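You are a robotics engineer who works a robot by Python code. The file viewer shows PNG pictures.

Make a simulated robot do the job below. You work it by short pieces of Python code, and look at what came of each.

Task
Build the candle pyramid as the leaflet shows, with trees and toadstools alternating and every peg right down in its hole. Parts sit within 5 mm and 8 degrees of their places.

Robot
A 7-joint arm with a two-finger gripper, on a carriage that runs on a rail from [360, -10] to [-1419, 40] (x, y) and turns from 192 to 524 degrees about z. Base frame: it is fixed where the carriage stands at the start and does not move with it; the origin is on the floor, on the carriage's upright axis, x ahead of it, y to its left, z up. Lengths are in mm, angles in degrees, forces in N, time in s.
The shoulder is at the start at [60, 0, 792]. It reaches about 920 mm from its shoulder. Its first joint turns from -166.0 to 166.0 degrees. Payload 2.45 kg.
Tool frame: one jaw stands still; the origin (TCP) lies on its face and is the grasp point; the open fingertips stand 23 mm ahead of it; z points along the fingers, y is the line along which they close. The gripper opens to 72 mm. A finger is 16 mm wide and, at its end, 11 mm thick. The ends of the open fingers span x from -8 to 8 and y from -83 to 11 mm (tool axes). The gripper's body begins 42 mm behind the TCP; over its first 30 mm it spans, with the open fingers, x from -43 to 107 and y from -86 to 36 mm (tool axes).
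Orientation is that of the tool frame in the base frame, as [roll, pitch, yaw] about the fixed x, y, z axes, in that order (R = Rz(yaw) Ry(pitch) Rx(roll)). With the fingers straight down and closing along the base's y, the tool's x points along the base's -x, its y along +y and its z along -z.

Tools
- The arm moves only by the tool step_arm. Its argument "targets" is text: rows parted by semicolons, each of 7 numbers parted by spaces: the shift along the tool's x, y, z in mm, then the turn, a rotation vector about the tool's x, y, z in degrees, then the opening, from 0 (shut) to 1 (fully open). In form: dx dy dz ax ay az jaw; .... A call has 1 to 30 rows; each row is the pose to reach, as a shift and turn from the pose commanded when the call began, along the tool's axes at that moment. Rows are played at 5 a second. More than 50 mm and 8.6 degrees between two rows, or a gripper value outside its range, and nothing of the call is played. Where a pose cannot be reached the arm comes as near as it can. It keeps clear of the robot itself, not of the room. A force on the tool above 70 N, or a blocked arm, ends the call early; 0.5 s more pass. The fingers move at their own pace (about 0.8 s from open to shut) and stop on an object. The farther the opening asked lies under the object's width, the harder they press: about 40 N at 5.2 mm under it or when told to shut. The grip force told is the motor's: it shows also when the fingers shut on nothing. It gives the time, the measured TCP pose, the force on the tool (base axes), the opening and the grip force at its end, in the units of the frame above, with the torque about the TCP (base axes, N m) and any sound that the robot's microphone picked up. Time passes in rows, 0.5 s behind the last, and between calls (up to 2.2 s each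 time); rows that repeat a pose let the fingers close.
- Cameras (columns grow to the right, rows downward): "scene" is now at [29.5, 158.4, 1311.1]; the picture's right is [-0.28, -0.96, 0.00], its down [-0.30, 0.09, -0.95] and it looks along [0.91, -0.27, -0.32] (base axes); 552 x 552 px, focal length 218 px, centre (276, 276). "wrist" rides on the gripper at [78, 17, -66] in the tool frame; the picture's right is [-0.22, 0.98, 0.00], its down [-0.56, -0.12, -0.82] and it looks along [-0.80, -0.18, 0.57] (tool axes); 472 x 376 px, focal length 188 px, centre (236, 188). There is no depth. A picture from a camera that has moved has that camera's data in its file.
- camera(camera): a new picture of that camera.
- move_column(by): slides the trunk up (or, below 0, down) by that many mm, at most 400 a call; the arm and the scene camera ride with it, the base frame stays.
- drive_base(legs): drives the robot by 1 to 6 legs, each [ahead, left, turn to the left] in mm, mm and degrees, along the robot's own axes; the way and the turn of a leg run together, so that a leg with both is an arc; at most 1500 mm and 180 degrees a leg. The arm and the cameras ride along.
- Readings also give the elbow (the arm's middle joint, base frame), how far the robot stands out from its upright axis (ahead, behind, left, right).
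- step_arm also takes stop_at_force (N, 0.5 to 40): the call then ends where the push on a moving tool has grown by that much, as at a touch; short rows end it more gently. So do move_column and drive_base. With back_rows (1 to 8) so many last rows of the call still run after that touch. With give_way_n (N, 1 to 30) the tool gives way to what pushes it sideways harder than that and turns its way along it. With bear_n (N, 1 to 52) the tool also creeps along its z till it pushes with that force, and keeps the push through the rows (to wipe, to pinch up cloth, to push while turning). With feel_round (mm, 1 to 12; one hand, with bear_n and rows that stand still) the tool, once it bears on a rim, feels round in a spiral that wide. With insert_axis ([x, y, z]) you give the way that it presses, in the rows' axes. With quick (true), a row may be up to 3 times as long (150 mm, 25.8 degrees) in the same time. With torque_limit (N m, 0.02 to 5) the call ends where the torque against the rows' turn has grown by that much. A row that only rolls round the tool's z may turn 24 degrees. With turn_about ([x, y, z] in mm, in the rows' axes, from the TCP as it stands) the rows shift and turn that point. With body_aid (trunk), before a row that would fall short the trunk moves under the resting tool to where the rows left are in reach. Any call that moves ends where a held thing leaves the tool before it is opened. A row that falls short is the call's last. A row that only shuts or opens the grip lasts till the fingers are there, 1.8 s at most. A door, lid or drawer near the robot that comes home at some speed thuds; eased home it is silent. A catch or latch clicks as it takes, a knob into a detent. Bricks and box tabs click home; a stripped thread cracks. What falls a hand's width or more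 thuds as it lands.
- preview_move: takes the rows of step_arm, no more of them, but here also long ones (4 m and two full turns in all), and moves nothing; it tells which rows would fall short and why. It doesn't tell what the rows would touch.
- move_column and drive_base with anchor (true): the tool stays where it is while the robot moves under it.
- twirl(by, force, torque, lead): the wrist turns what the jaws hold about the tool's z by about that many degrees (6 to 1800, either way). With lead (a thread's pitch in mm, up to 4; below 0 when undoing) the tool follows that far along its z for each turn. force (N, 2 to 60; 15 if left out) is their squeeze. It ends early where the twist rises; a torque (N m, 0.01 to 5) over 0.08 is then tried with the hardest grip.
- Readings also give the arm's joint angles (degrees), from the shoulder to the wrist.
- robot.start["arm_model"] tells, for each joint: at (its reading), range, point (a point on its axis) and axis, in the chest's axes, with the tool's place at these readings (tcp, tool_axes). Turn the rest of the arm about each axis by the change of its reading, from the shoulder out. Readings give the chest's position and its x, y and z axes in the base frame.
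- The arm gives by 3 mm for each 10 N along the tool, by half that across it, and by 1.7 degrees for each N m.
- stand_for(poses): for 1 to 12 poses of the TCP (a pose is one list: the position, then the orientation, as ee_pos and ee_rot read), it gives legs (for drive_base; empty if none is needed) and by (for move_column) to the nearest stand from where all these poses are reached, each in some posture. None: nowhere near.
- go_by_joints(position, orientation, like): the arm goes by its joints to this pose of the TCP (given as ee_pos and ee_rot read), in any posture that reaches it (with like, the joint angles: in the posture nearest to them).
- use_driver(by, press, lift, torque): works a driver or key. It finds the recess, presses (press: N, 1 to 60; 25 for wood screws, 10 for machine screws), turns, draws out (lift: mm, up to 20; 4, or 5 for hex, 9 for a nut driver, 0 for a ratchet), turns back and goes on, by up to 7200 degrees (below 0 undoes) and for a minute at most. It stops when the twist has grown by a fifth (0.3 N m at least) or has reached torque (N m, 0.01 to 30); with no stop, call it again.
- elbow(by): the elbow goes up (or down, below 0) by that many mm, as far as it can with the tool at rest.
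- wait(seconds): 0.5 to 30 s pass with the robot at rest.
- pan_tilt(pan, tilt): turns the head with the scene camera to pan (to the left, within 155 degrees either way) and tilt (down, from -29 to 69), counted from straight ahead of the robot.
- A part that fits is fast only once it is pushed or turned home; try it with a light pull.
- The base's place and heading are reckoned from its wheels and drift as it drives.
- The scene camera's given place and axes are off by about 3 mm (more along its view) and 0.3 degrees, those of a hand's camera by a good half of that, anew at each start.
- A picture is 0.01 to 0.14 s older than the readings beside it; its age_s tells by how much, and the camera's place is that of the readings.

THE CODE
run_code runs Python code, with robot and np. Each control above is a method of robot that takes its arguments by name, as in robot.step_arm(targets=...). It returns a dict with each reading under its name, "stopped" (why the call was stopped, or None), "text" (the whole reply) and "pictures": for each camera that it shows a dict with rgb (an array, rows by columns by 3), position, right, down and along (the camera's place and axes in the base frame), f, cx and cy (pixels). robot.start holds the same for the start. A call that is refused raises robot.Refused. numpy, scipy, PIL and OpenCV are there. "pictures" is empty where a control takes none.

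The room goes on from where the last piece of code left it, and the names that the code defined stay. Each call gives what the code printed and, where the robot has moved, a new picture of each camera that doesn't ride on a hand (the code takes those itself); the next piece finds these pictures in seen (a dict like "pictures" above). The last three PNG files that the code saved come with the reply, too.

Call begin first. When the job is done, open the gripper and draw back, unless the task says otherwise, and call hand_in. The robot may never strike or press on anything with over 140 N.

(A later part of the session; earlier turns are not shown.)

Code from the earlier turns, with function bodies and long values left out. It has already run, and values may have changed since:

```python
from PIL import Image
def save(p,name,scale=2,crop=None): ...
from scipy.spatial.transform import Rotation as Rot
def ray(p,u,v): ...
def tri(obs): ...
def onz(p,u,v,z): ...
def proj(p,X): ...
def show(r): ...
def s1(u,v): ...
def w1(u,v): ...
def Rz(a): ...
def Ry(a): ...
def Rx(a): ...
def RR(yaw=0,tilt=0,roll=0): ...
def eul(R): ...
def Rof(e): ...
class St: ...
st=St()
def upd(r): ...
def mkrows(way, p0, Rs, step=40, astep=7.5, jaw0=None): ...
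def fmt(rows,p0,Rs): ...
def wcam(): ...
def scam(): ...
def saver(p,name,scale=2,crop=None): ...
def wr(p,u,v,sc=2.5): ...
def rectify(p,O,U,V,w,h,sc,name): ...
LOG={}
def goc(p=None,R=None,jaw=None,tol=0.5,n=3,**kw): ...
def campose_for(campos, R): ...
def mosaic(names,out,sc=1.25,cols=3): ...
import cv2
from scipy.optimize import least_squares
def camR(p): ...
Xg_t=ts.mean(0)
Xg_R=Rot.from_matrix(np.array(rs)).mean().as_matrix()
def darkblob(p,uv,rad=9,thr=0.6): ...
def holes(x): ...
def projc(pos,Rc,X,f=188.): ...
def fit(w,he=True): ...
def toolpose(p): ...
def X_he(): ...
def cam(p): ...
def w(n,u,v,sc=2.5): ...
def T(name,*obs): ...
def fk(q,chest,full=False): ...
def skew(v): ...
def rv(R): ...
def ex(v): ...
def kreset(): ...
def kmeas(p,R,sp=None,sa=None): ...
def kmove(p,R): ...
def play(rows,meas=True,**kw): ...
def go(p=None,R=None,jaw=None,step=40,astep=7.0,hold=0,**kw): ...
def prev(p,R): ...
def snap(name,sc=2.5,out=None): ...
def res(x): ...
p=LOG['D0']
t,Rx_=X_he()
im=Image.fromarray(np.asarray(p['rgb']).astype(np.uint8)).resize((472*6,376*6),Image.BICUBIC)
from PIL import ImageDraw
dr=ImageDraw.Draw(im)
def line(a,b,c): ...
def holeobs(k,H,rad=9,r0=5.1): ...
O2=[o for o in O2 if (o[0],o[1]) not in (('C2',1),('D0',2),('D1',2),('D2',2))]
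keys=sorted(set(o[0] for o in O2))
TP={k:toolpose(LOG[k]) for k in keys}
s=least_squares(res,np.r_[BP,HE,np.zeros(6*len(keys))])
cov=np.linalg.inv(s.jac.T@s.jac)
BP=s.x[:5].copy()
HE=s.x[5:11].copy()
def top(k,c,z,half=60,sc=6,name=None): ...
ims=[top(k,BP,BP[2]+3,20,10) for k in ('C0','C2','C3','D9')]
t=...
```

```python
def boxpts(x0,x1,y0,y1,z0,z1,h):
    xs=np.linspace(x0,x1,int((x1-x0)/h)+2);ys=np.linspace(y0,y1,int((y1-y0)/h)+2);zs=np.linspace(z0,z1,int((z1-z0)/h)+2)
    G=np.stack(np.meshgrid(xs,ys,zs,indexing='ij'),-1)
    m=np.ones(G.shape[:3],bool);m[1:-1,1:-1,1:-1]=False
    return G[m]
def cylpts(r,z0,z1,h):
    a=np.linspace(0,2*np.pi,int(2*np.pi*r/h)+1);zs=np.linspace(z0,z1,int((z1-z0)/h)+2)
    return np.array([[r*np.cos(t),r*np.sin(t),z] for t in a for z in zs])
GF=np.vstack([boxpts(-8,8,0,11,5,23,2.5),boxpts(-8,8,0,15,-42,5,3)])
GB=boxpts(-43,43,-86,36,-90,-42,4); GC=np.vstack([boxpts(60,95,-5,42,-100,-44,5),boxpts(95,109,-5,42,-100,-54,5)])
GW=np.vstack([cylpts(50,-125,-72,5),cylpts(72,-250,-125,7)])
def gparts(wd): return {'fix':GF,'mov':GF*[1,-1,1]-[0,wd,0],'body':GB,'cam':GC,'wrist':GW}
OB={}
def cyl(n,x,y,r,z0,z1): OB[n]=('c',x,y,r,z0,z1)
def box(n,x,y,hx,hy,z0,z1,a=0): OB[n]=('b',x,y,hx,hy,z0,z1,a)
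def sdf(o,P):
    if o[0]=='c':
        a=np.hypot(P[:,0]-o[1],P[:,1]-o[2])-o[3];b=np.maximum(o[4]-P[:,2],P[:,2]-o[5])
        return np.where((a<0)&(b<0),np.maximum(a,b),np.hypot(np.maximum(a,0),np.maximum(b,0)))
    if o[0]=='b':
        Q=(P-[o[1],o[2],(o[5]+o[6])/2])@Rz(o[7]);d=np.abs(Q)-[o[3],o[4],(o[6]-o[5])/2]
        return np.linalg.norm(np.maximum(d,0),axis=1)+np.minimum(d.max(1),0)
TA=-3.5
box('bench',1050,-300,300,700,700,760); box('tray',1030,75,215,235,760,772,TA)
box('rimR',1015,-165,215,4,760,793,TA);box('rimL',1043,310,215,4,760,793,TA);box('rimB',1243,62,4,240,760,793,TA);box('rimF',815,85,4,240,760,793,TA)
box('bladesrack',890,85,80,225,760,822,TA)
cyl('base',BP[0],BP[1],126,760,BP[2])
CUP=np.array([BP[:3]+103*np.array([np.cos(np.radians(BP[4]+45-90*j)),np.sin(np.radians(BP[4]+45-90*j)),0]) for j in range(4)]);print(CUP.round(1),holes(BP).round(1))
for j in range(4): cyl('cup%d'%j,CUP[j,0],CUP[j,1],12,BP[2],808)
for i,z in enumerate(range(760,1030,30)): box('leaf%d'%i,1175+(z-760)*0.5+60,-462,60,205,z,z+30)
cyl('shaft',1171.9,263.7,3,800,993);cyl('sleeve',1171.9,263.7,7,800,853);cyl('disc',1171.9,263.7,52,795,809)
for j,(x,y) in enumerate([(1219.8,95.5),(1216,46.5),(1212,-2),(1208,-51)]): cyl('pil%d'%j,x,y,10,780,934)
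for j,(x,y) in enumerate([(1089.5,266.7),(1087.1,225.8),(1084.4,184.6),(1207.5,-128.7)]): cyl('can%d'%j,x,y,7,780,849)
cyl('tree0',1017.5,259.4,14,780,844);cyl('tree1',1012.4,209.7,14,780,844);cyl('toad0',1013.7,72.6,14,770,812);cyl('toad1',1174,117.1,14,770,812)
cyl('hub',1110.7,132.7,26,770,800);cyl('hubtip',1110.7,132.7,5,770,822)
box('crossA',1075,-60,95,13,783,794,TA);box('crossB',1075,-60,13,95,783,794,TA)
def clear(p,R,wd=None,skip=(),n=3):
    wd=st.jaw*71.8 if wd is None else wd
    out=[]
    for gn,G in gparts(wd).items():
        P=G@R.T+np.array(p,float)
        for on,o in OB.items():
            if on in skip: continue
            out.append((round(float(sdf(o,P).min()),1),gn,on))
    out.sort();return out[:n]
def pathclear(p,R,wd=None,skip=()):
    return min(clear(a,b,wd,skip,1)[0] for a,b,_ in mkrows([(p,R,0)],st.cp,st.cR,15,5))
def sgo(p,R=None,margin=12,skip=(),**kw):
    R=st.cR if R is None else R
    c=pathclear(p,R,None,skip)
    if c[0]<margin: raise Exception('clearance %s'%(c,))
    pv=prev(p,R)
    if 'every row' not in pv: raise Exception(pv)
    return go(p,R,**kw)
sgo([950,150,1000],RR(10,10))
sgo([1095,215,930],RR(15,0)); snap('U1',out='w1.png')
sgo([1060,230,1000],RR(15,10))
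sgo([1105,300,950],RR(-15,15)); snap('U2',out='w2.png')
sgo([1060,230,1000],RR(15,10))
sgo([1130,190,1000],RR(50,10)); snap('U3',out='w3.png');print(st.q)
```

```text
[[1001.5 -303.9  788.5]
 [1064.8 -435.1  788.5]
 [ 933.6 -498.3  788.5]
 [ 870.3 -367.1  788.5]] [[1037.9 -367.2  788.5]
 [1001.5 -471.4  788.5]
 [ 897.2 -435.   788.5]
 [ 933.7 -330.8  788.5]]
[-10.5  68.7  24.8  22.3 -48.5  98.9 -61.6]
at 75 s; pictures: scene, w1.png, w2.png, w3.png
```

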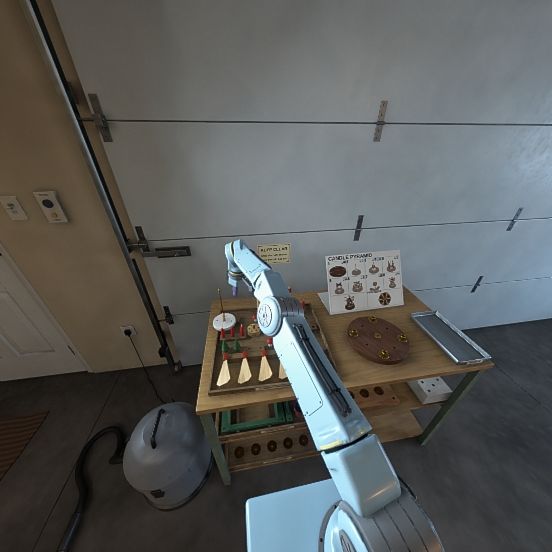

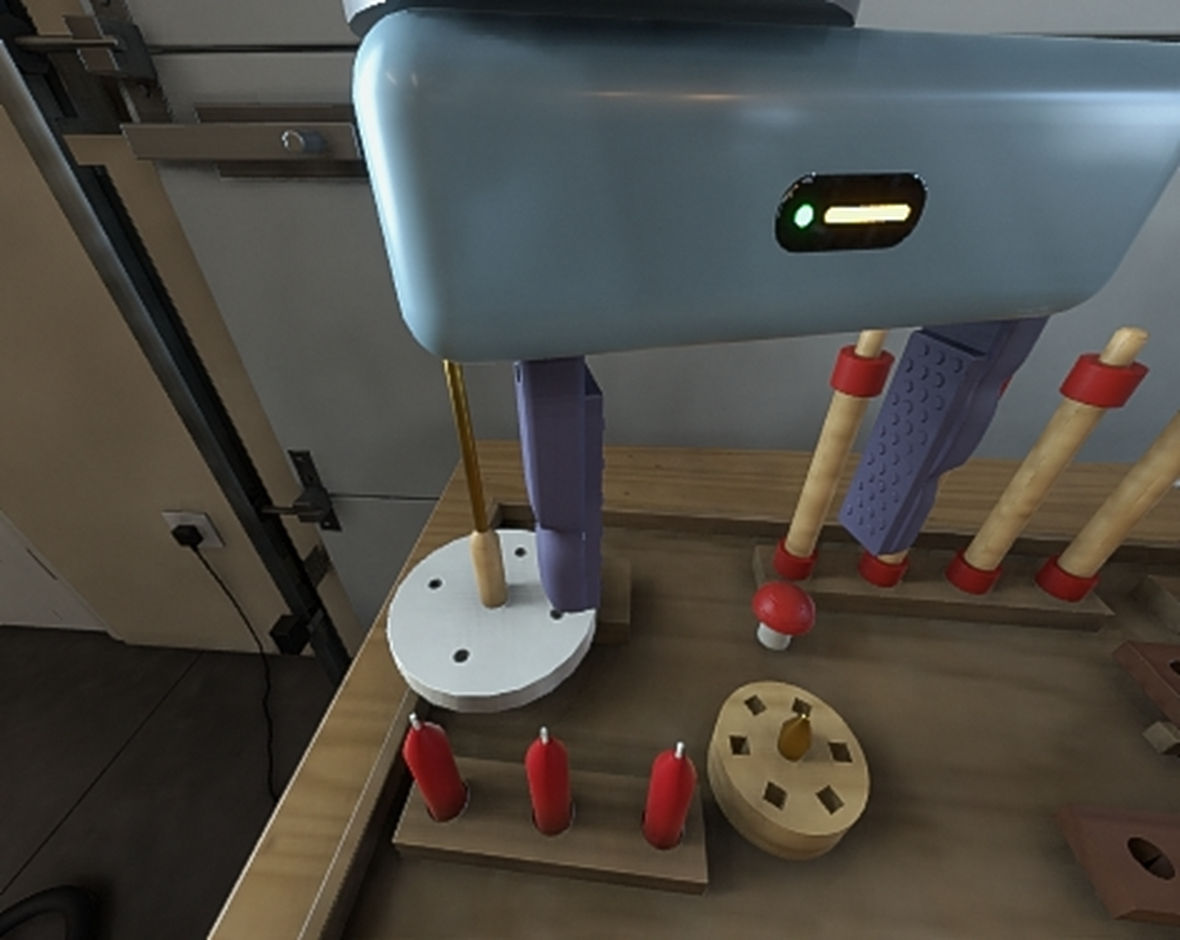

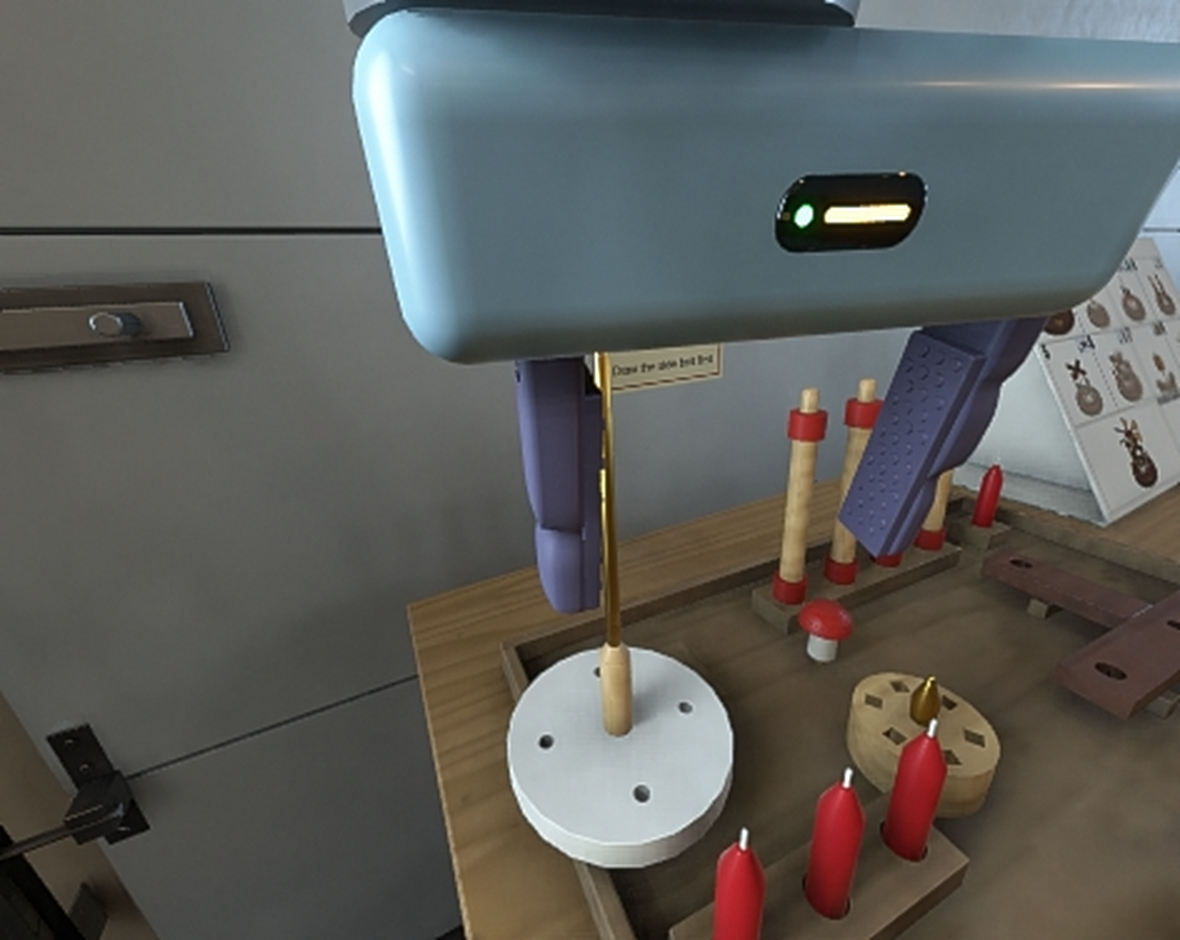

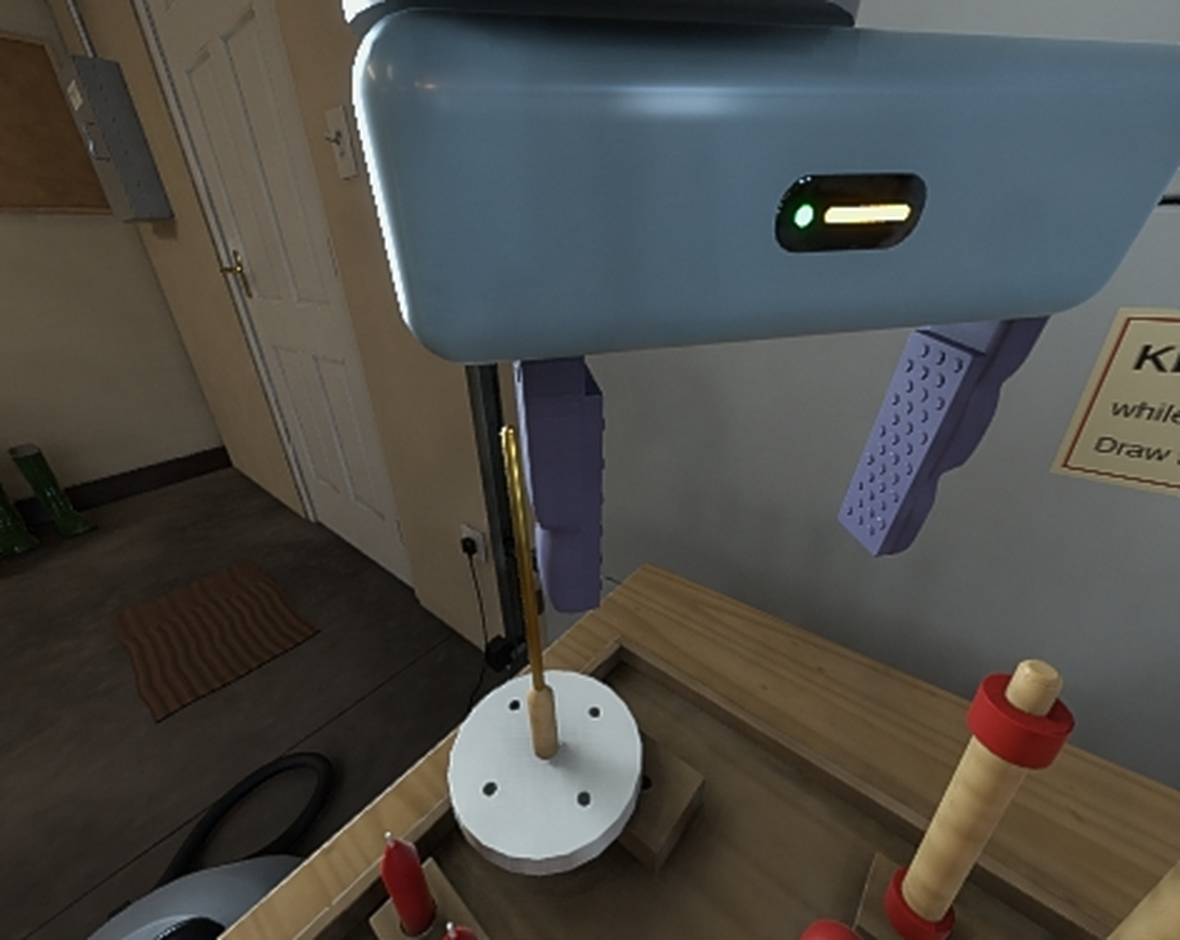

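```python
def side(k,c,zr,half=25,sc=10,name=None,grid=True):
    # view on the vertical plane through c=(x,y), square to the line of sight
    cm=cam(k) if not isinstance(k,dict) or 'tp' in k else k
    d=np.array(c[:2])-cm['position'][:2];d/=np.linalg.norm(d);U=np.array([d[1],-d[0],0])
    O=np.array([c[0],c[1],zr[1]])-U*half
    im=rectify(cm,O,U,[0,0,-1],2*half,zr[1]-zr[0],sc,None).copy()
    if grid:
        for z in range(int(np.ceil(zr[0]/10))*10,int(zr[1]),10):
            y=int((zr[1]-z)*sc);cv2.line(im,(0,y),(12,y),(255,255,0),1);cv2.putText(im,str(z),(14,y+4),0,0.4,(255,255,0),1)
        for y in range(0,im.shape[0],16): cv2.line(im,(int(half*sc),y),(int(half*sc),y+4),(0,255,255),1)
    if name: Image.fromarray(im).save(name)
    return im
def hs(ims,name,gain=1.0):
    h=max(i.shape[0] for i in ims)
    M=np.hstack([np.pad(i,((0,h-i.shape[0]),(0,4),(0,0))) for i in ims])
    Image.fromarray(np.clip(M*gain,0,255).astype(np.uint8)).save(name)
hs([side(k,(1174,117.1),(750,830),22,7) for k in ('U1','U2','T5','T6')],'m.png',1.5)
def ringobs(keys,H,r0,rad=7,lo=0.55,hi=1.5,dmax=3):
    out=[]
    for k in keys:
        c=cam(k)
        for j,X in enumerate(H):
            uv=proj(c,X); b=darkblob(LOG[k],uv,rad)
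            if b is None or np.linalg.norm(b[0]-uv)>dmax: continue
            d=np.array(X)-c['position'];z=d@c['along'];A=np.pi*r0**2*abs(d[2])*188**2/z**3
            if lo<b[1]/A<hi: out.append((k,j,b[0],b[1]/A))
    return out
def ringfit(obs,x0,fixr=None,fixz=None):
    def f(x):
        H=holes(x);o=[]
        for k,j,uv,_ in obs:
            c=cam(k);o+=list((proj(c,H[j])-uv)*np.linalg.norm(H[j]-c['position'])/188)
        if fixr: o.append((x[3]-fixr)*20)
        if fixz: o.append((x[2]-fixz)*20)
        return o
    s=least_squares(f,x0);return s.x,np.sqrt(np.mean(s.fun**2))
x=np.array([1171.9,263.7,808.5,34,-13.])
o=ringobs(['U1','U2','U3','T4','T5','T6'],holes(x),3.4,6);print([(a[0],a[1],round(a[3],2)) for a in o])
TT,e=ringfit(o,x);print(TT,e)
hs([side(k,TT,(790,1000),20,5) for k in ('U1','U2','U3','T4','T6')],'m2.png',1.3)
```

```text
[('U1', 0, np.float64(1.04)), ('U1', 2, np.float64(1.0)), ('U1', 3, np.float64(0.95)), ('U2', 3, np.float64(1.02)), ('U3', 0, np.float64(1.0)), ('U3', 1, np.float64(0.97)), ('U3', 2, np.float64(1.01)), ('U3', 3, np.float64(1.01)), ('T4', 0, np.float64(0.96)), ('T4', 1, np.float64(0.89)), ('T4', 2, np.float64(0.99)), ('T4', 3, np.float64(0.99)), ('T5', 0, np.float64(0.99)), ('T5', 1, np.float64(0.92)), ('T6', 1, np.float64(0.88)), ('T6', 2, np.float64(1.04)), ('T6', 3, np.float64(0.68))]
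[1172.9087138   264.63156707  805.62456187   33.95866794  -13.74810169] 0.5109796198631982
at 75 s; pictures: m.png, m2.png
```

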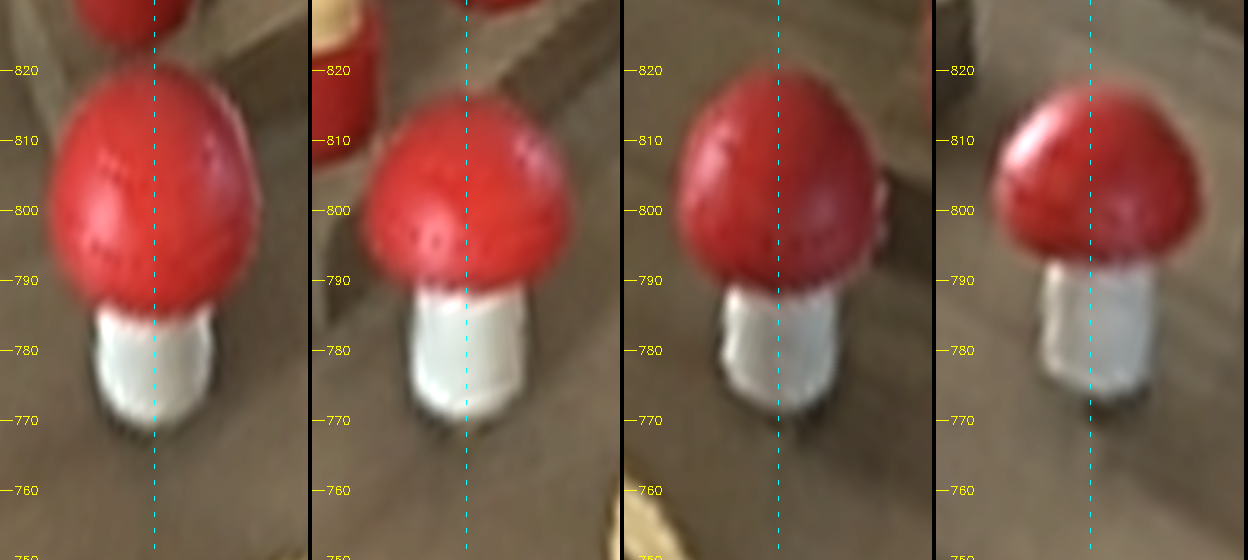

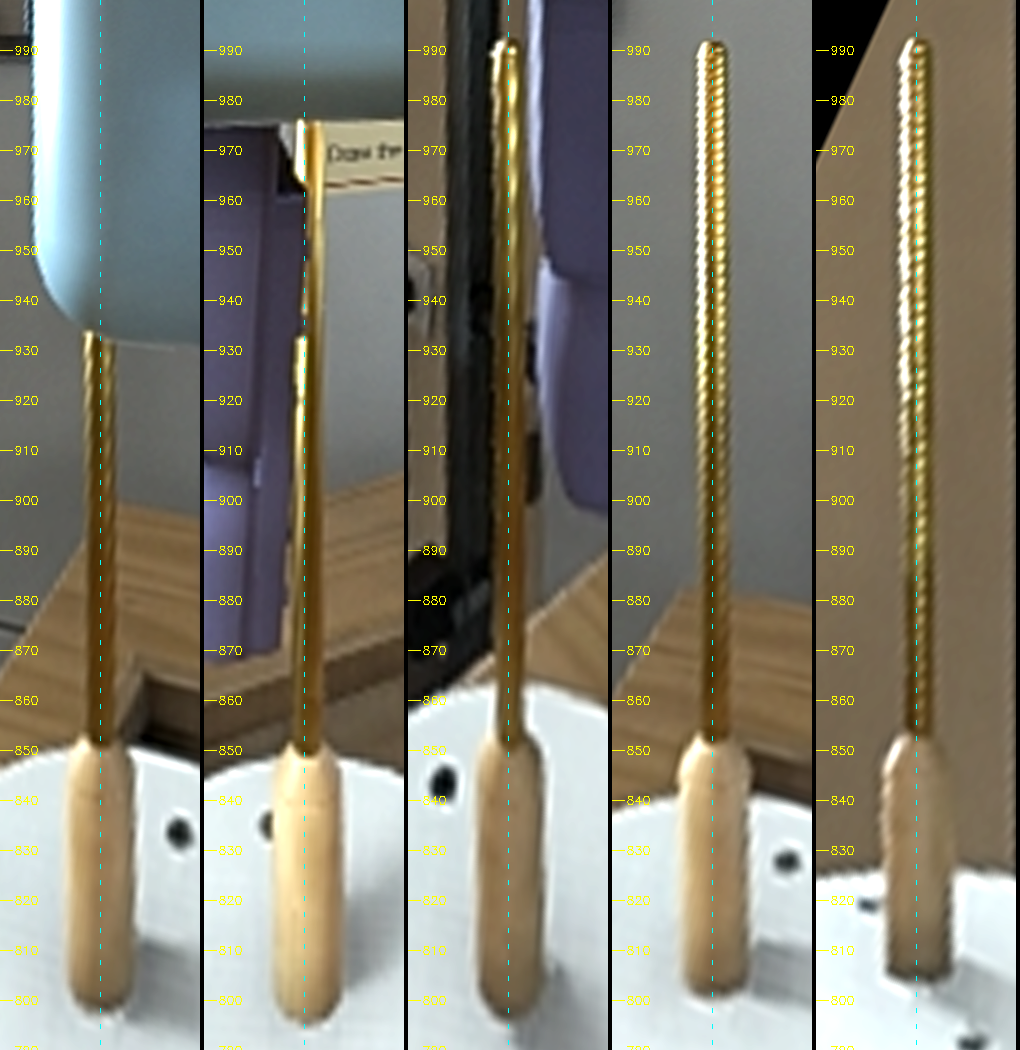

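```python
cyl('shaft',TT[0],TT[1],3,800,993)
sgo([1000,180,1060],RR(20,20))
print(prev([1000,180,1060],RR(20,20,90)))
sgo([1000,180,1060],RR(20,20,90)); sgo([1000,180,1060],RR(20,25,180),jaw=0.45);print(st.q)
Rg=RR(20,35,180)
def tcp_for(X,R,off): return np.array(X,float)-R@np.array(off,float)
G=np.array([TT[0],TT[1],968])
pre=tcp_for(G+[0,0,55],Rg,[0,-14,5])
print(prev(pre,Rg),clear(pre,Rg))
sgo(pre,Rg);print(st.q)
snap('V1',out='w1.png');
```

```text
every row is in reach
[-28.3  30.9 -15.4  89.9   4.9  41.7 155.2]
every row is in reach [(15.7, 'fix', 'shaft'), (19.0, 'mov', 'shaft'), (69.9, 'body', 'shaft')]
[-24.   61.2 -17.   38.9   5.6  54.8 156.2]
at 85 s; pictures: scene, w1.png
```

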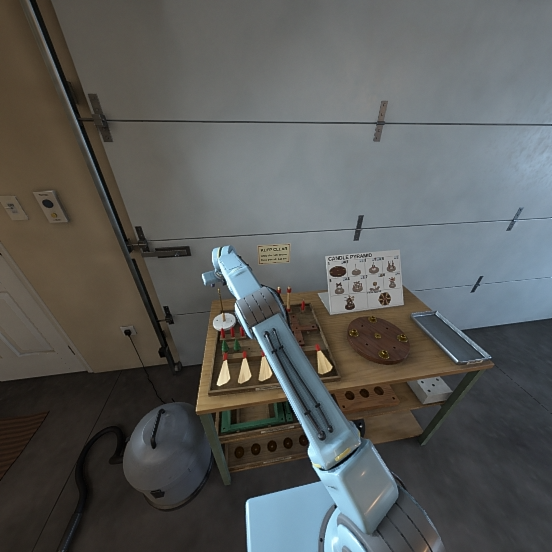

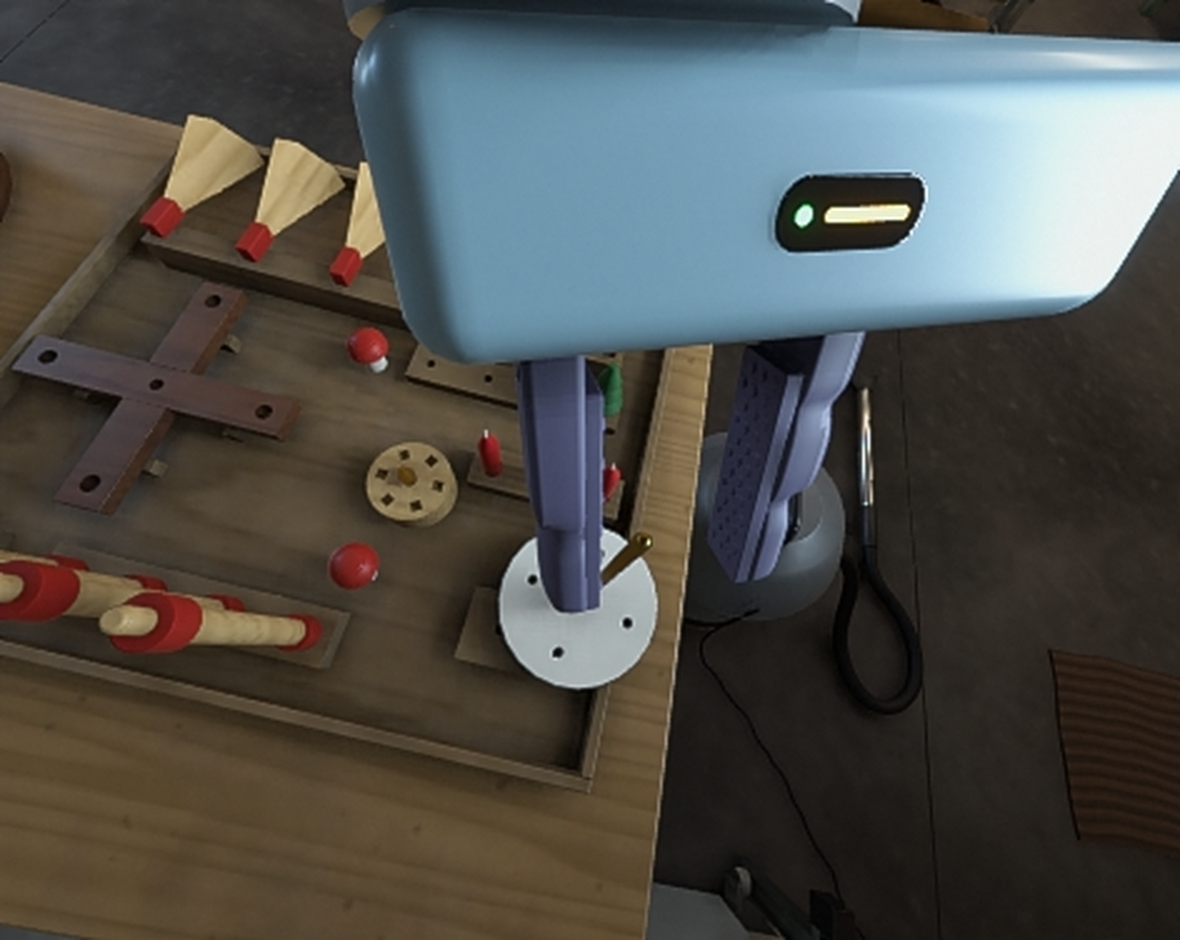

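```python
def planeoff(k,H,r0,rad=6,dmax=4):
    o=ringobs([k],H,r0,rad,dmax=dmax);c=cam(k)
    if not o: return None
    E=np.array([ray(c,*uv)[0]+ray(c,*uv)[1]*(H[j][2]-c['position'][2])/ray(c,*uv)[1][2]-H[j] for _,j,uv,_ in o])
    return E[:,:2]
print(planeoff('V1',holes(TT),3.4))
print(onz(cam('V1'),472-644/2.5,376-541/2.5,991))
def holepix(k,H,r0,rad=6): return {j:uv for _,j,uv,_ in ringobs([k],H,r0,rad,dmax=4)}
p0=st.cp.copy();ref=holepix('V1',holes(TT),3.4);c0=cam('V1')
for i,d in enumerate([[0,0,0],[.5,0,0],[1,0,0],[1.5,0,0],[1,0,0],[0,0,0],[0,.5,0],[0,1,0],[0,2,0],[0,1,0],[0,0,0],[0,0,0]]):
    go(p0+d,hold=1);p=snap('tmp');h=holepix('tmp',holes(TT),3.4)
    m=np.mean([onz(c0,*ref[j],TT[2])-onz(c0,*h[j],TT[2]) for j in h if j in ref],0)
    print(d,'seen',m[:2].round(2),'ee',(st.p-p0).round(1),'cam',(p['position']-st.cR@Xg_t-p0).round(1),np.degrees(rv(st.R@st.cR.T)).round(2))
```

```text
[[-0.89503603  0.52263317]
 [-0.96347575  0.73232223]
 [-0.88040866  0.86769142]]
[1171.4  265.1  991. ]
[0, 0, 0] seen [1.   1.03] ee [ 0.8 -2.8 -2.6] cam [ 2.6 -2.3 -2. ] [-0.31  0.03  0.  ]
[0.5, 0, 0] seen [1.03 1.6 ] ee [ 0.1 -2.1 -1.1] cam [ 3.2 -0.9 -0.6] [-0.28  0.03  0.01]
[1, 0, 0] seen [1.3  2.57] ee [ 0.9 -1.7  0.2] cam [ 3.5 -0.3  1.6] [-0.27  0.03  0.01]
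[1.5, 0, 0] seen [2.03 2.33] ee [ 3.6 -1.9 -2. ] cam [ 4.7 -0.1 -0.4] [-0.25  0.02  0.02]
[1, 0, 0] seen [0.93 4.1 ] ee [1.1 1.4 0.2] cam [2.5 0.4 1.3] [-0.23  0.02  0.01]
[0, 0, 0] seen [-0.37  4.37] ee [-0.9  1.4 -0.4] cam [0.9 1.9 1.3] [-0.22  0.02  0.01]
[0, 0.5, 0] seen [-1.5   4.53] ee [-1.1  0.   1. ] cam [ 0.7  1.6 -0. ] [-0.21  0.02  0.01]
[0, 1, 0] seen [-0.97  5.43] ee [0.1 1.2 0.8] cam [1.8 3.5 1.4] [-0.19  0.02  0.01]
[0, 2, 0] seen [-0.7   6.53] ee [-0.6  2.1  0.9] cam [2.3 3.7 0.6] [-0.19  0.02  0.01]
[0, 1, 0] seen [-1.03  5.23] ee [-0.4  1.8 -1.6] cam [ 2.   2.2 -0. ] [-0.17  0.02  0.01]
[0, 0, 0] seen [-0.17  4.27] ee [-1.1  0.2  0.5] cam [1.4 1.2 2.1] [-0.17  0.02  0.  ]
[0, 0, 0] seen [-0.33  4.33] ee [-1.1  0.2  0.3] cam [1.4 1.2 1.9] [-0.16  0.02  0.  ]
at 92 s; pictures: scene
```

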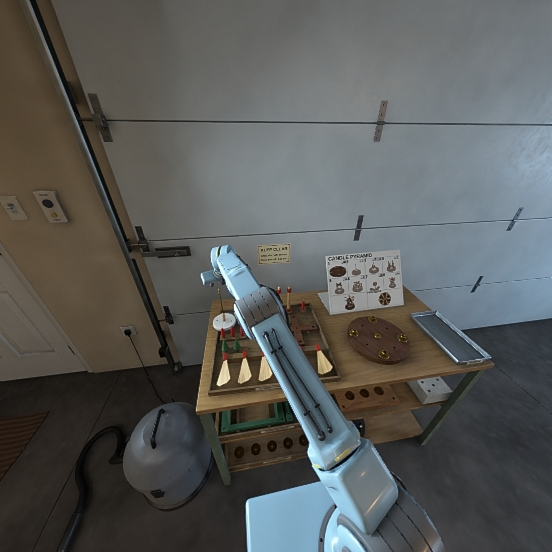

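```python
A=[];b=[]
for k,p in LOG.items():
    A.append(np.hstack([p['tR'],np.eye(3)]));b.append(p['position']-p['tp'])
A=np.vstack(A);b=np.concatenate(b);x=np.linalg.lstsq(A,b,rcond=None)[0];print(x.round(2),(A@x-b).std())
p0=st.cp.copy();snap('tmp');ref=holepix('tmp',holes(TT),3.4);c0=cam('tmp');DD=[]
for i,d in enumerate([[0,0,0],[0,0,0],[.5,0,0],[1,0,0],[1.5,0,0],[1,0,0],[0,0,0],[0,.5,0],[0,1,0],[0,2,0],[0,1,0],[0,0,0],[0,0,0],[0,0,10],[0,0,0],[-10,0,0],[0,0,0],[0,0,0]]):
    go(p0+d,hold=1,meas=False);p=snap('E%d'%i);h=holepix('E%d'%i,holes(TT),3.4)
    m=np.mean([onz(c0,*ref[j],TT[2])-onz(c0,*h[j],TT[2]) for j in h if j in ref],0)
    print(d,'err seen',(m-d)[:2].round(2),'ee',(st.p-p0-d).round(1),'cam',(p['position']-st.cR@x[:3]-x[3:]-p0-d).round(1),np.degrees(rv(st.R@st.cR.T)).round(2),np.degrees(rv(camR(p)@Xg_R.T@st.cR.T)).round(2),st.q,st.r['chest position'])
```

```text
[ 77.92  17.16 -66.3    1.28   0.22   0.59] 0.8767769164634189
[0, 0, 0] err seen [0.   0.03] ee [-1.1  0.2  0.3] cam [-1.   0.4  1.2] [-0.16  0.02  0.  ] [0.08 0.05 0.05] [-24.3  61.1 -17.3  38.5   5.5  55.1 156.5] [355.9, -8.9, 1022.9]
[0, 0, 0] err seen [0.   0.03] ee [-1.1  0.2  0.3] cam [-1.   0.4  1.2] [-0.16  0.02  0.  ] [0.09 0.05 0.05] [-24.3  61.1 -17.3  38.5   5.5  55.1 156.5] [355.9, -8.9, 1022.9]
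[0.5, 0, 0] err seen [-0.5  0. ] ee [-1.6  0.2  0.3] cam [-1.5  0.4  1.2] [-0.16  0.02  0.  ] [0.08 0.05 0.05] [-24.3  61.1 -17.3  38.5   5.5  55.1 156.5] [355.9, -8.9, 1022.9]
[1, 0, 0] err seen [0.47 0.1 ] ee [ 1.7  1.1 -0.2] cam [-1.4  1.5  0. ] [-0.16  0.02  0.  ] [-0.1   0.03 -0.03] [-24.2  61.6 -17.3  37.6   5.4  55.6 156.4] [355.9, -8.9, 1022.9]
[1.5, 0, 0] err seen [-0.03 -0.1 ] ee [-1.1  0.7  1. ] cam [-0.5  0.1  0.8] [-0.16  0.02  0.  ] [ 0.    0.16 -0.02] [-24.1  61.6 -17.4  37.5   5.3  55.8 156.4] [355.9, -8.9, 1022.9]
[1, 0, 0] err seen [-0.4  0.1] ee [0.5 1.5 1.6] cam [-0.3  0.2  1. ] [-0.16  0.02  0.  ] [-0.07  0.13 -0.07] [-24.2  61.3 -17.3  38.1   5.4  55.4 156.4] [355.9, -8.9, 1022.9]
[0, 0, 0] err seen [-0.53  0.3 ] ee [-0.2  1.5  0.9] cam [-1.2  0.9  0.8] [-0.16  0.02  0.  ] [ 0.    0.06 -0.02] [-24.4  61.  -17.3  38.7   5.5  55.1 156.5] [355.9, -8.9, 1022.9]
[0, 0.5, 0] err seen [-0.4 -0.2] ee [-0.1  1.   1. ] cam [-1.1  0.4  1. ] [-0.16  0.02  0.  ] [-0.    0.04 -0.01] [-24.4  61.  -17.3  38.7   5.5  55.1 156.5] [355.9, -8.9, 1022.9]
[0, 1, 0] err seen [-0.17  0.27] ee [0.4 1.5 1.1] cam [-0.9  1.7  0.7] [-0.16  0.02  0.  ] [ 0.03  0.07 -0.05] [-24.4  61.2 -17.4  38.3   5.4  55.3 156.6] [355.9, -8.9, 1022.9]
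[0, 2, 0] err seen [0.1 0.3] ee [-0.9  1.8  1. ] cam [0.8 0.8 1.2] [-0.16  0.02  0.  ] [-0.08  0.01 -0.12] [-24.4  61.4 -17.4  38.    5.4  55.5 156.6] [356.0, -8.8, 1022.9]
[0, 1, 0] err seen [-0.2   0.27] ee [-0.   0.9  0.6] cam [-1.4  1.1  0.5] [-0.16  0.02  0.  ] [-0.03  0.06 -0.02] [-24.4  61.2 -17.4  38.3   5.4  55.3 156.6] [355.9, -8.9, 1022.9]
[0, 0, 0] err seen [ 0.6  -0.37] ee [2.  0.8 0.2] cam [-0.6  0.1  0.2] [-0.16  0.02  0.  ] [-0.01  0.09  0.07] [-24.2  61.3 -17.3  38.2   5.5  55.3 156.4] [355.9, -8.9, 1022.9]
[0, 0, 0] err seen [ 0.53 -0.37] ee [1.9 0.8 0.4] cam [-0.6  0.   0.4] [-0.16  0.02  0.  ] [0.   0.09 0.06] [-24.2  61.2 -17.3  38.3   5.5  55.3 156.4] [355.9, -8.9, 1022.9]
[0, 0, 10] err seen [-0.3 -0.5] ee [-0.6  0.1  1.5] cam [ 1.1 -0.4 -0.1] [-0.16  0.02  0.  ] [-0.09 -0.01  0.03] [-24.1  61.  -17.6  37.    5.   57.1 156.1] [355.9, -8.9, 1022.9]
[0, 0, 0] err seen [ 0.63 -0.67] ee [0.4 0.5 1. ] cam [0.9 1.3 1.1] [-0.16  0.02  0.  ] [-0.02  0.07  0.01] [-24.2  61.2 -17.4  38.2   5.6  55.4 156.3] [355.9, -8.9, 1022.9]
[-10, 0, 0] err seen [1.  0.3] ee [ 1.2 -0.3  2.9] cam [0.3 0.1 0.9] [-0.16  0.02 -0.1 ] [-0.01  0.07 -0.02] [-25.2  58.6 -17.1  43.8   6.5  52.  156.6] [356.1, -8.9, 1022.9]
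[0, 0, 0] err seen [-0.8  -0.53] ee [-0.  -0.4  0.6] cam [ 0.3  0.9 -0.5] [-0.19  0.11  0.  ] [-0.16  0.14 -0.04] [-24.4  60.9 -17.5  39.    5.8  54.9 156.3] [356.0, -8.9, 1022.9]
[0, 0, 0] err seen [-0.77 -0.5 ] ee [-0.1 -0.4  0.9] cam [ 0.2  0.8 -0.2] [-0.16  0.02  0.  ] [-0.15  0.1  -0.04] [-24.4  60.9 -17.4  39.    5.8  54.9 156.3] [355.9, -8.9, 1022.9]
at 102 s; pictures: scene
```

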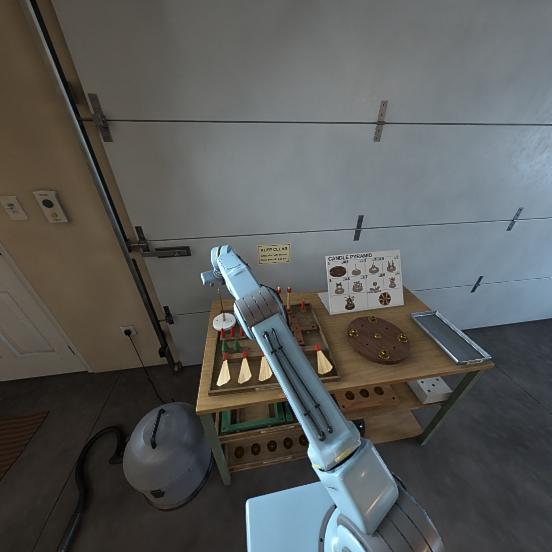

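```python
Xg_t=x[:3].copy();WB=x[3:].copy()
Xg_R=Rot.from_matrix(np.array([p['tR'].T@camR(p) for p in LOG.values()])).mean().as_matrix()
def toolpose(p):
    Ra=camR(p)@Xg_R.T; R=p['tR']@ex(0.3*rv(p['tR'].T@Ra))
    return 0.5*(p['tp']+p['position']-WB-R@Xg_t),R
HE[:3]=np.array([75.44,18.59,-66.88])-Xg_t
CR=np.array([1075.1,-60.2,793,78,-3.5])
tk=['T1','T2','T3','T4','T5','T6','U1','U2','U3','V1','E0','E9','E13','E15','E17']
Od=ringobs(tk,holes(TT),3.4,6,0.8,1.2,4)
Oc=ringobs(tk,holes(CR),5.6,10,0.5,1.4,4);print([(a[0],a[1],round(float(a[3]),2)) for a in Oc])
Oc=[o for o in Oc if 0.8<o[3]<1.2]
ALL=[(0,o) for o in O2]+[(1,o) for o in Od]+[(2,o) for o in Oc]
keys=sorted(set(o[0] for _,o in ALL));TP={k:toolpose(LOG[k]) for k in keys}
def res(x):
    Hs=[holes(x[0:5]),holes(x[5:10]),holes(x[10:15])];t=Xg_t+x[15:18];Rx_=Xg_R@ex(np.radians(x[18:21]));out=[];P={}
    for i,k in enumerate(keys):
        d=x[21+6*i:27+6*i];P[k]=(TP[k][0]+d[:3],ex(np.radians(d[3:]))@TP[k][1]);out+=list(d[:3]/0.46)+list(d[3:]/0.04)
    for g,(k,j,uv,_) in ALL:
        pos,R=P[k];out+=list((projc(pos+R@t,R@Rx_,Hs[g][j])-uv)/(0.15 if g<2 else 0.3))
    return np.array(out+list(x[15:18]/1.7)+list(x[18:21]/0.2)+[(x[3]-78)/0.05,(x[13]-78)/0.05,(x[8]-34)/0.05])
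s=least_squares(res,np.r_[BP,TT,CR,HE,np.zeros(6*len(keys))],loss='soft_l1',f_scale=2)
sd=np.sqrt(np.diag(np.linalg.inv(s.jac.T@s.jac)))
BP,TT,CR,HE=s.x[:5].copy(),s.x[5:10].copy(),s.x[10:15].copy(),s.x[15:21].copy()
print(BP.round(2),TT.round(2),CR.round(2),HE.round(2),sd[:21].round(2),np.mean(s.fun**2),sep='\n');print(X_he()[0])
for i,k in enumerate(keys):
    d=s.x[21+6*i:27+6*i];LOG[k]['fix']=(TP[k][0]+d[:3],ex(np.radians(d[3:]))@TP[k][1])
```

```text
[('T1', 1, 1.04), ('T1', 3, 1.01), ('T2', 0, 1.08), ('T2', 1, 0.99), ('T2', 2, 1.01), ('T2', 3, 0.99), ('T3', 0, 0.97), ('T3', 3, 0.94), ('T4', 0, 0.79), ('T4', 1, 1.13), ('T4', 2, 1.1), ('T4', 3, 1.02), ('T5', 0, 1.02), ('T5', 1, 1.09), ('T5', 2, 1.13), ('T5', 3, 1.05), ('T6', 0, 0.73), ('T6', 1, 1.09), ('T6', 3, 1.03), ('U2', 0, 1.13), ('V1', 0, 1.1), ('V1', 1, 1.03), ('V1', 2, 1.04), ('V1', 3, 1.01), ('E0', 0, 1.08), ('E0', 1, 1.02), ('E0', 2, 1.02), ('E0', 3, 0.96), ('E9', 0, 1.09), ('E9', 1, 1.02), ('E9', 2, 1.03), ('E9', 3, 0.99), ('E13', 0, 1.01), ('E13', 1, 1.04), ('E13', 2, 1.04), ('E13', 3, 0.99), ('E15', 0, 1.04), ('E15', 1, 1.01), ('E15', 2, 0.91), ('E15', 3, 0.96), ('E17', 0, 1.05), ('E17', 1, 0.98), ('E17', 2, 1.04), ('E17', 3, 1.0)]
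[ 966.97 -400.99  787.72   78.     25.94]
[1171.6   264.63  804.67   33.97  -13.76]
[1075.04  -60.8   792.15   77.99   -3.5 ]
[-2.19  1.12  0.41  0.22 -0.03  0.09]
[0.17 0.16 0.44 0.05 0.06 0.23 0.17 0.56 0.04 0.09 0.31 0.25 0.56 0.05 0.08 0.21 0.23 0.48 0.04 0.04 0.05]
0.5054044491954316
[ 75.73255839  18.27675395 -65.8918504 ]
at 102 s; pictures: none, as the robot has not moved
```

```python
def kmove(p,R):
    D=np.linalg.norm(p-st.cp);A=np.degrees(np.linalg.norm(rv(R@st.cR.T)))
    F=np.eye(6);F[:3,3:]=-skew(p-st.cp)
    sp=min(0.12+0.012*D+0.03*A,2.0);sa=np.radians(min(0.01+0.0008*D+0.003*A,0.2))
    st.P=F@st.P@F.T+np.diag([sp**2]*3+[sa**2]*3);st.cp=np.array(p,float);st.cR=R
def play(rows,meas=True,**kw):
    moved=np.linalg.norm(rows[-1][0]-st.cp)>0.7 or len(rows)>3
    r=upd(robot.step_arm(targets=fmt(rows,st.cp,st.cR),**kw))
    p,R,j=rows[-1]; st.jaw=j; st.F=np.array(r['wrist_force']);st.M=np.array(r['moment'])
    im=wcam(); im['tp']=st.p.copy(); im['tR']=st.R.copy(); im['q']=st.q.copy(); st.im=im
    st.mp,st.mR=toolpose(im)
    dev=np.linalg.norm(st.p-p)
    if r['stopped'] or dev>8 or 'bear_n' in kw or 'give_way_n' in kw:
        if r['stopped']: print('STOPPED:',r['stopped'])
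        elif dev>8: print('DEV',(st.p-p).round(1))
        st.cp=st.mp.copy();st.cR=st.mR.copy();st.P=np.diag([0.8**2]*3+[np.radians(0.1)**2]*3)
    else:
        kmove(p,R)
        if meas and moved: st.z=kmeas(st.mp,st.mR,0.6,np.radians(0.06))
    im['cp']=st.cp.copy();im['cR']=st.cR.copy()
    return r
def snap(name,sc=2.5,out=None,new=False):
    if new:
        p=wcam(); p['tp']=st.p.copy(); p['tR']=st.R.copy(); p['q']=st.q.copy(); p['cp']=st.cp.copy();p['cR']=st.cR.copy()
    else: p=st.im
    LOG[name]=p
    if out: saver(p,out,sc)
    return p
def stat(tag='',tgt=None):
    print(tag,'cmd',st.cp.round(1),'meas-cmd',(st.mp-st.cp).round(1),np.degrees(rv(st.mR@st.cR.T)).round(2),'F',st.F,'M',st.M,'w',st.r['gripper_width'],'g',st.r['grip_force'])
def settle(p,R,n=3,d=(0,0,2.0)):
    for i in range(n,0,-1): go(np.array(p)+np.array(d)*(i-1),R,hold=3)
G=np.array([TT[0],TT[1],967])
st.P=np.diag([1.0**2]*3+[np.radians(0.15)**2]*3)
for dz in (40,25,12,0):
    go(tcp_for(G+[0,0,dz],Rg,[0,-10,5]),Rg,step=10,hold=3,stop_at_force=4);stat(dz)
snap('V2');print(planeoff('V2',holes(TT),3.4))
for oy in (-6,-3.8):
    go(tcp_for(G,Rg,[0,oy,5]),Rg,step=10,hold=3);stat(oy)
snap('V3',out='w1.png');print(planeoff('V3',holes(TT),3.4))
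```

```text
40 cmd [1172.6  255.3 1011.8] meas-cmd [0.1 0.3 0.2] [ 0.02  0.   -0.01] F [ 0.5 -1.  -0.3] M [0.01 0.01 0.02] w 32.0 g 0.1
25 cmd [1173.   253.7  995.7] meas-cmd [ 0.6 -0.5 -0.4] [ 0.06  0.01 -0.06] F [-0.1 -0.3 -0.2] M [-0.04 -0.04  0.01] w 32.0 g 0.0
12 cmd [1172.6  253.8  982.8] meas-cmd [ 0.4 -0.7 -0.4] [0.03 0.08 0.24] F [ 0.5 -0.7 -0.2] M [-0.01 -0.02  0.  ] w 32.0 g 0.0
0 cmd [1172.   254.1  970.9] meas-cmd [-0.5 -0.3 -0.3] [0.03 0.07 0.24] F [-0.1  0.2 -0.2] M [ 0.03  0.   -0.01] w 32.0 g 0.1
[[-0.77360743 -0.93173302]
 [-0.52057023 -0.74080101]
 [-0.64472864 -0.8142344 ]]
-6 cmd [1171.   258.1  971.2] meas-cmd [0.  0.3 0.1] [ 0.09  0.03 -0.03] F [0.1 0.1 0.8] M [ 0.01 -0.02  0.  ] w 32.0 g 0.1
-3.8 cmd [1170.3  260.1  971.2] meas-cmd [0.4 0.  0.2] [0.09 0.02 0.01] F [-0.3 -0.1  0.4] M [0.02 0.03 0.03] w 32.0 g 0.1
[[0.48807657 0.49074272]
 [0.64300717 0.62866472]
 [0.43564105 0.65676584]]
at 109 s; pictures: scene, w1.png
```

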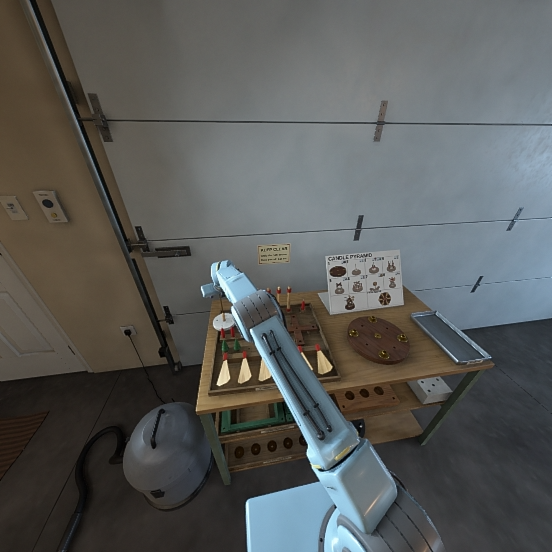

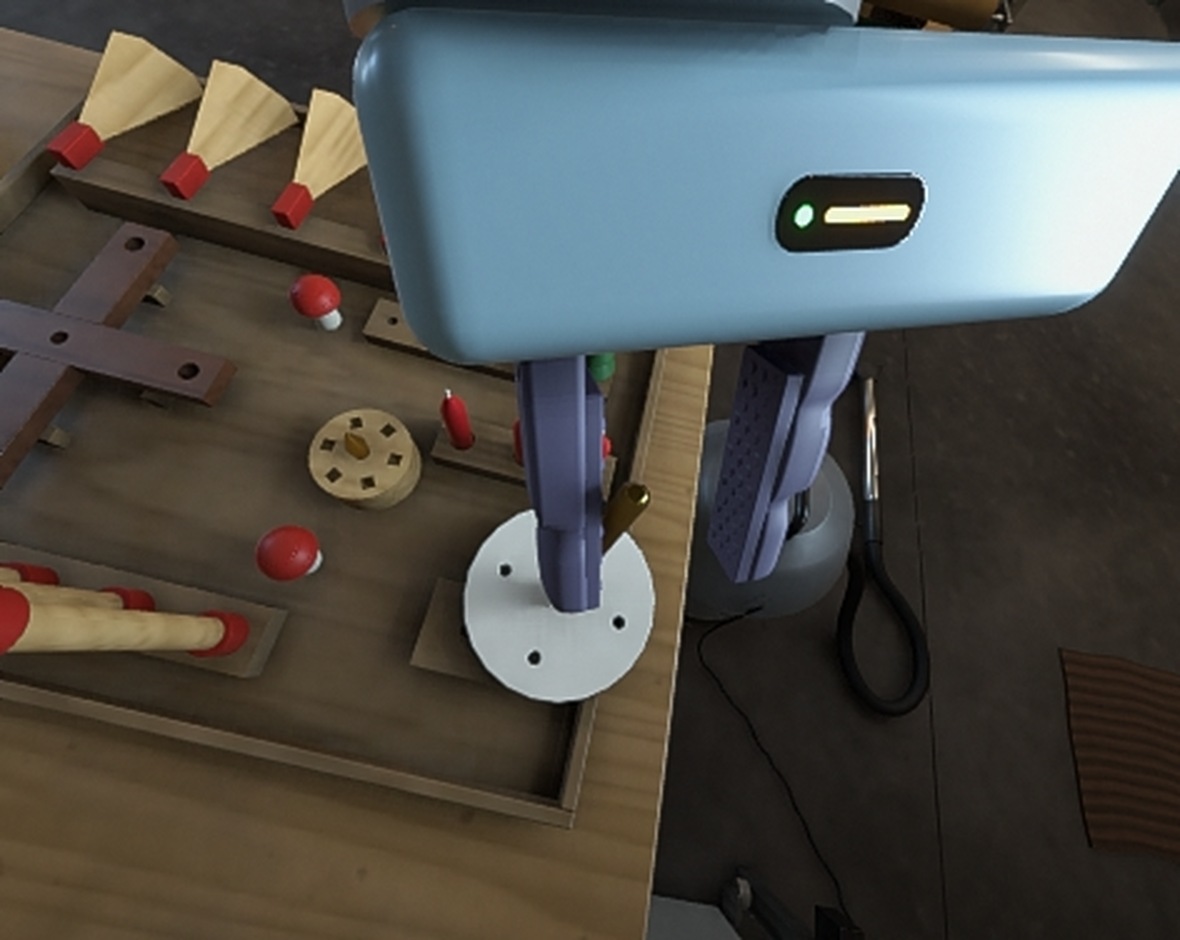

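```python
go(jaw=0.15,hold=2);stat('near')
go(jaw=0.0,hold=4);stat('shut');snap('V4');print(planeoff('V4',holes(TT),3.4))
pg=st.cp.copy()
for dz in (3,10,22,40):
    r=go(pg+[0,0,dz],step=4,hold=2,stop_at_force=12);stat(dz)
    if r['stopped']:break
snap('V5',out='w1.png')
S=scam();save(S,'s.png',8,(195,260,265,350))
```

```text
near cmd [1170.3  260.1  971.2] meas-cmd [ 0.4 -0.   0.2] [0.09 0.02 0.01] F [-0.5  0.2 -0.2] M [ 0.04 -0.01  0.02] w 10.9 g 0.0
shut cmd [1170.4  260.1  971.2] meas-cmd [0.2 0.1 0.2] [ 0.12  0.09 -0.07] F [0.  1.3 0. ] M [ 0.04  0.03 -0.02] w 6.1 g 38.7
[[0.23312241 0.10208609]
 [0.59294861 0.18323928]
 [0.35190104 0.37914903]]
3 cmd [1170.   260.1  974.2] meas-cmd [-1.4  0.1 -0.2] [ 0.05  0.   -0.07] F [-0.5 -0.4 -1.2] M [0.01 0.   0.02] w 6.1 g 38.7
10 cmd [1170.4  260.1  981. ] meas-cmd [-0.1  0.1 -0.7] [ 0.03  0.01 -0.05] F [-0.1 -0.1 -1.1] M [ 0.02  0.01 -0.01] w 6.1 g 38.4
22 cmd [1170.3  260.1  993.6] meas-cmd [-0.2 -0.   0.8] [ 0.02 -0.01 -0.02] F [ 0.  -0.4 -0.2] M [ 0.01 -0.01  0.01] w 6.1 g 38.8
40 cmd [1170.4  260.2 1011.6] meas-cmd [-0.1  0.2  0.7] [ 0.01  0.01 -0.02] F [-0.6  1.1 -1.1] M [ 0.   -0.04  0.02] w 6.1 g 38.7
at 116 s; pictures: scene, w1.png, s.png
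```

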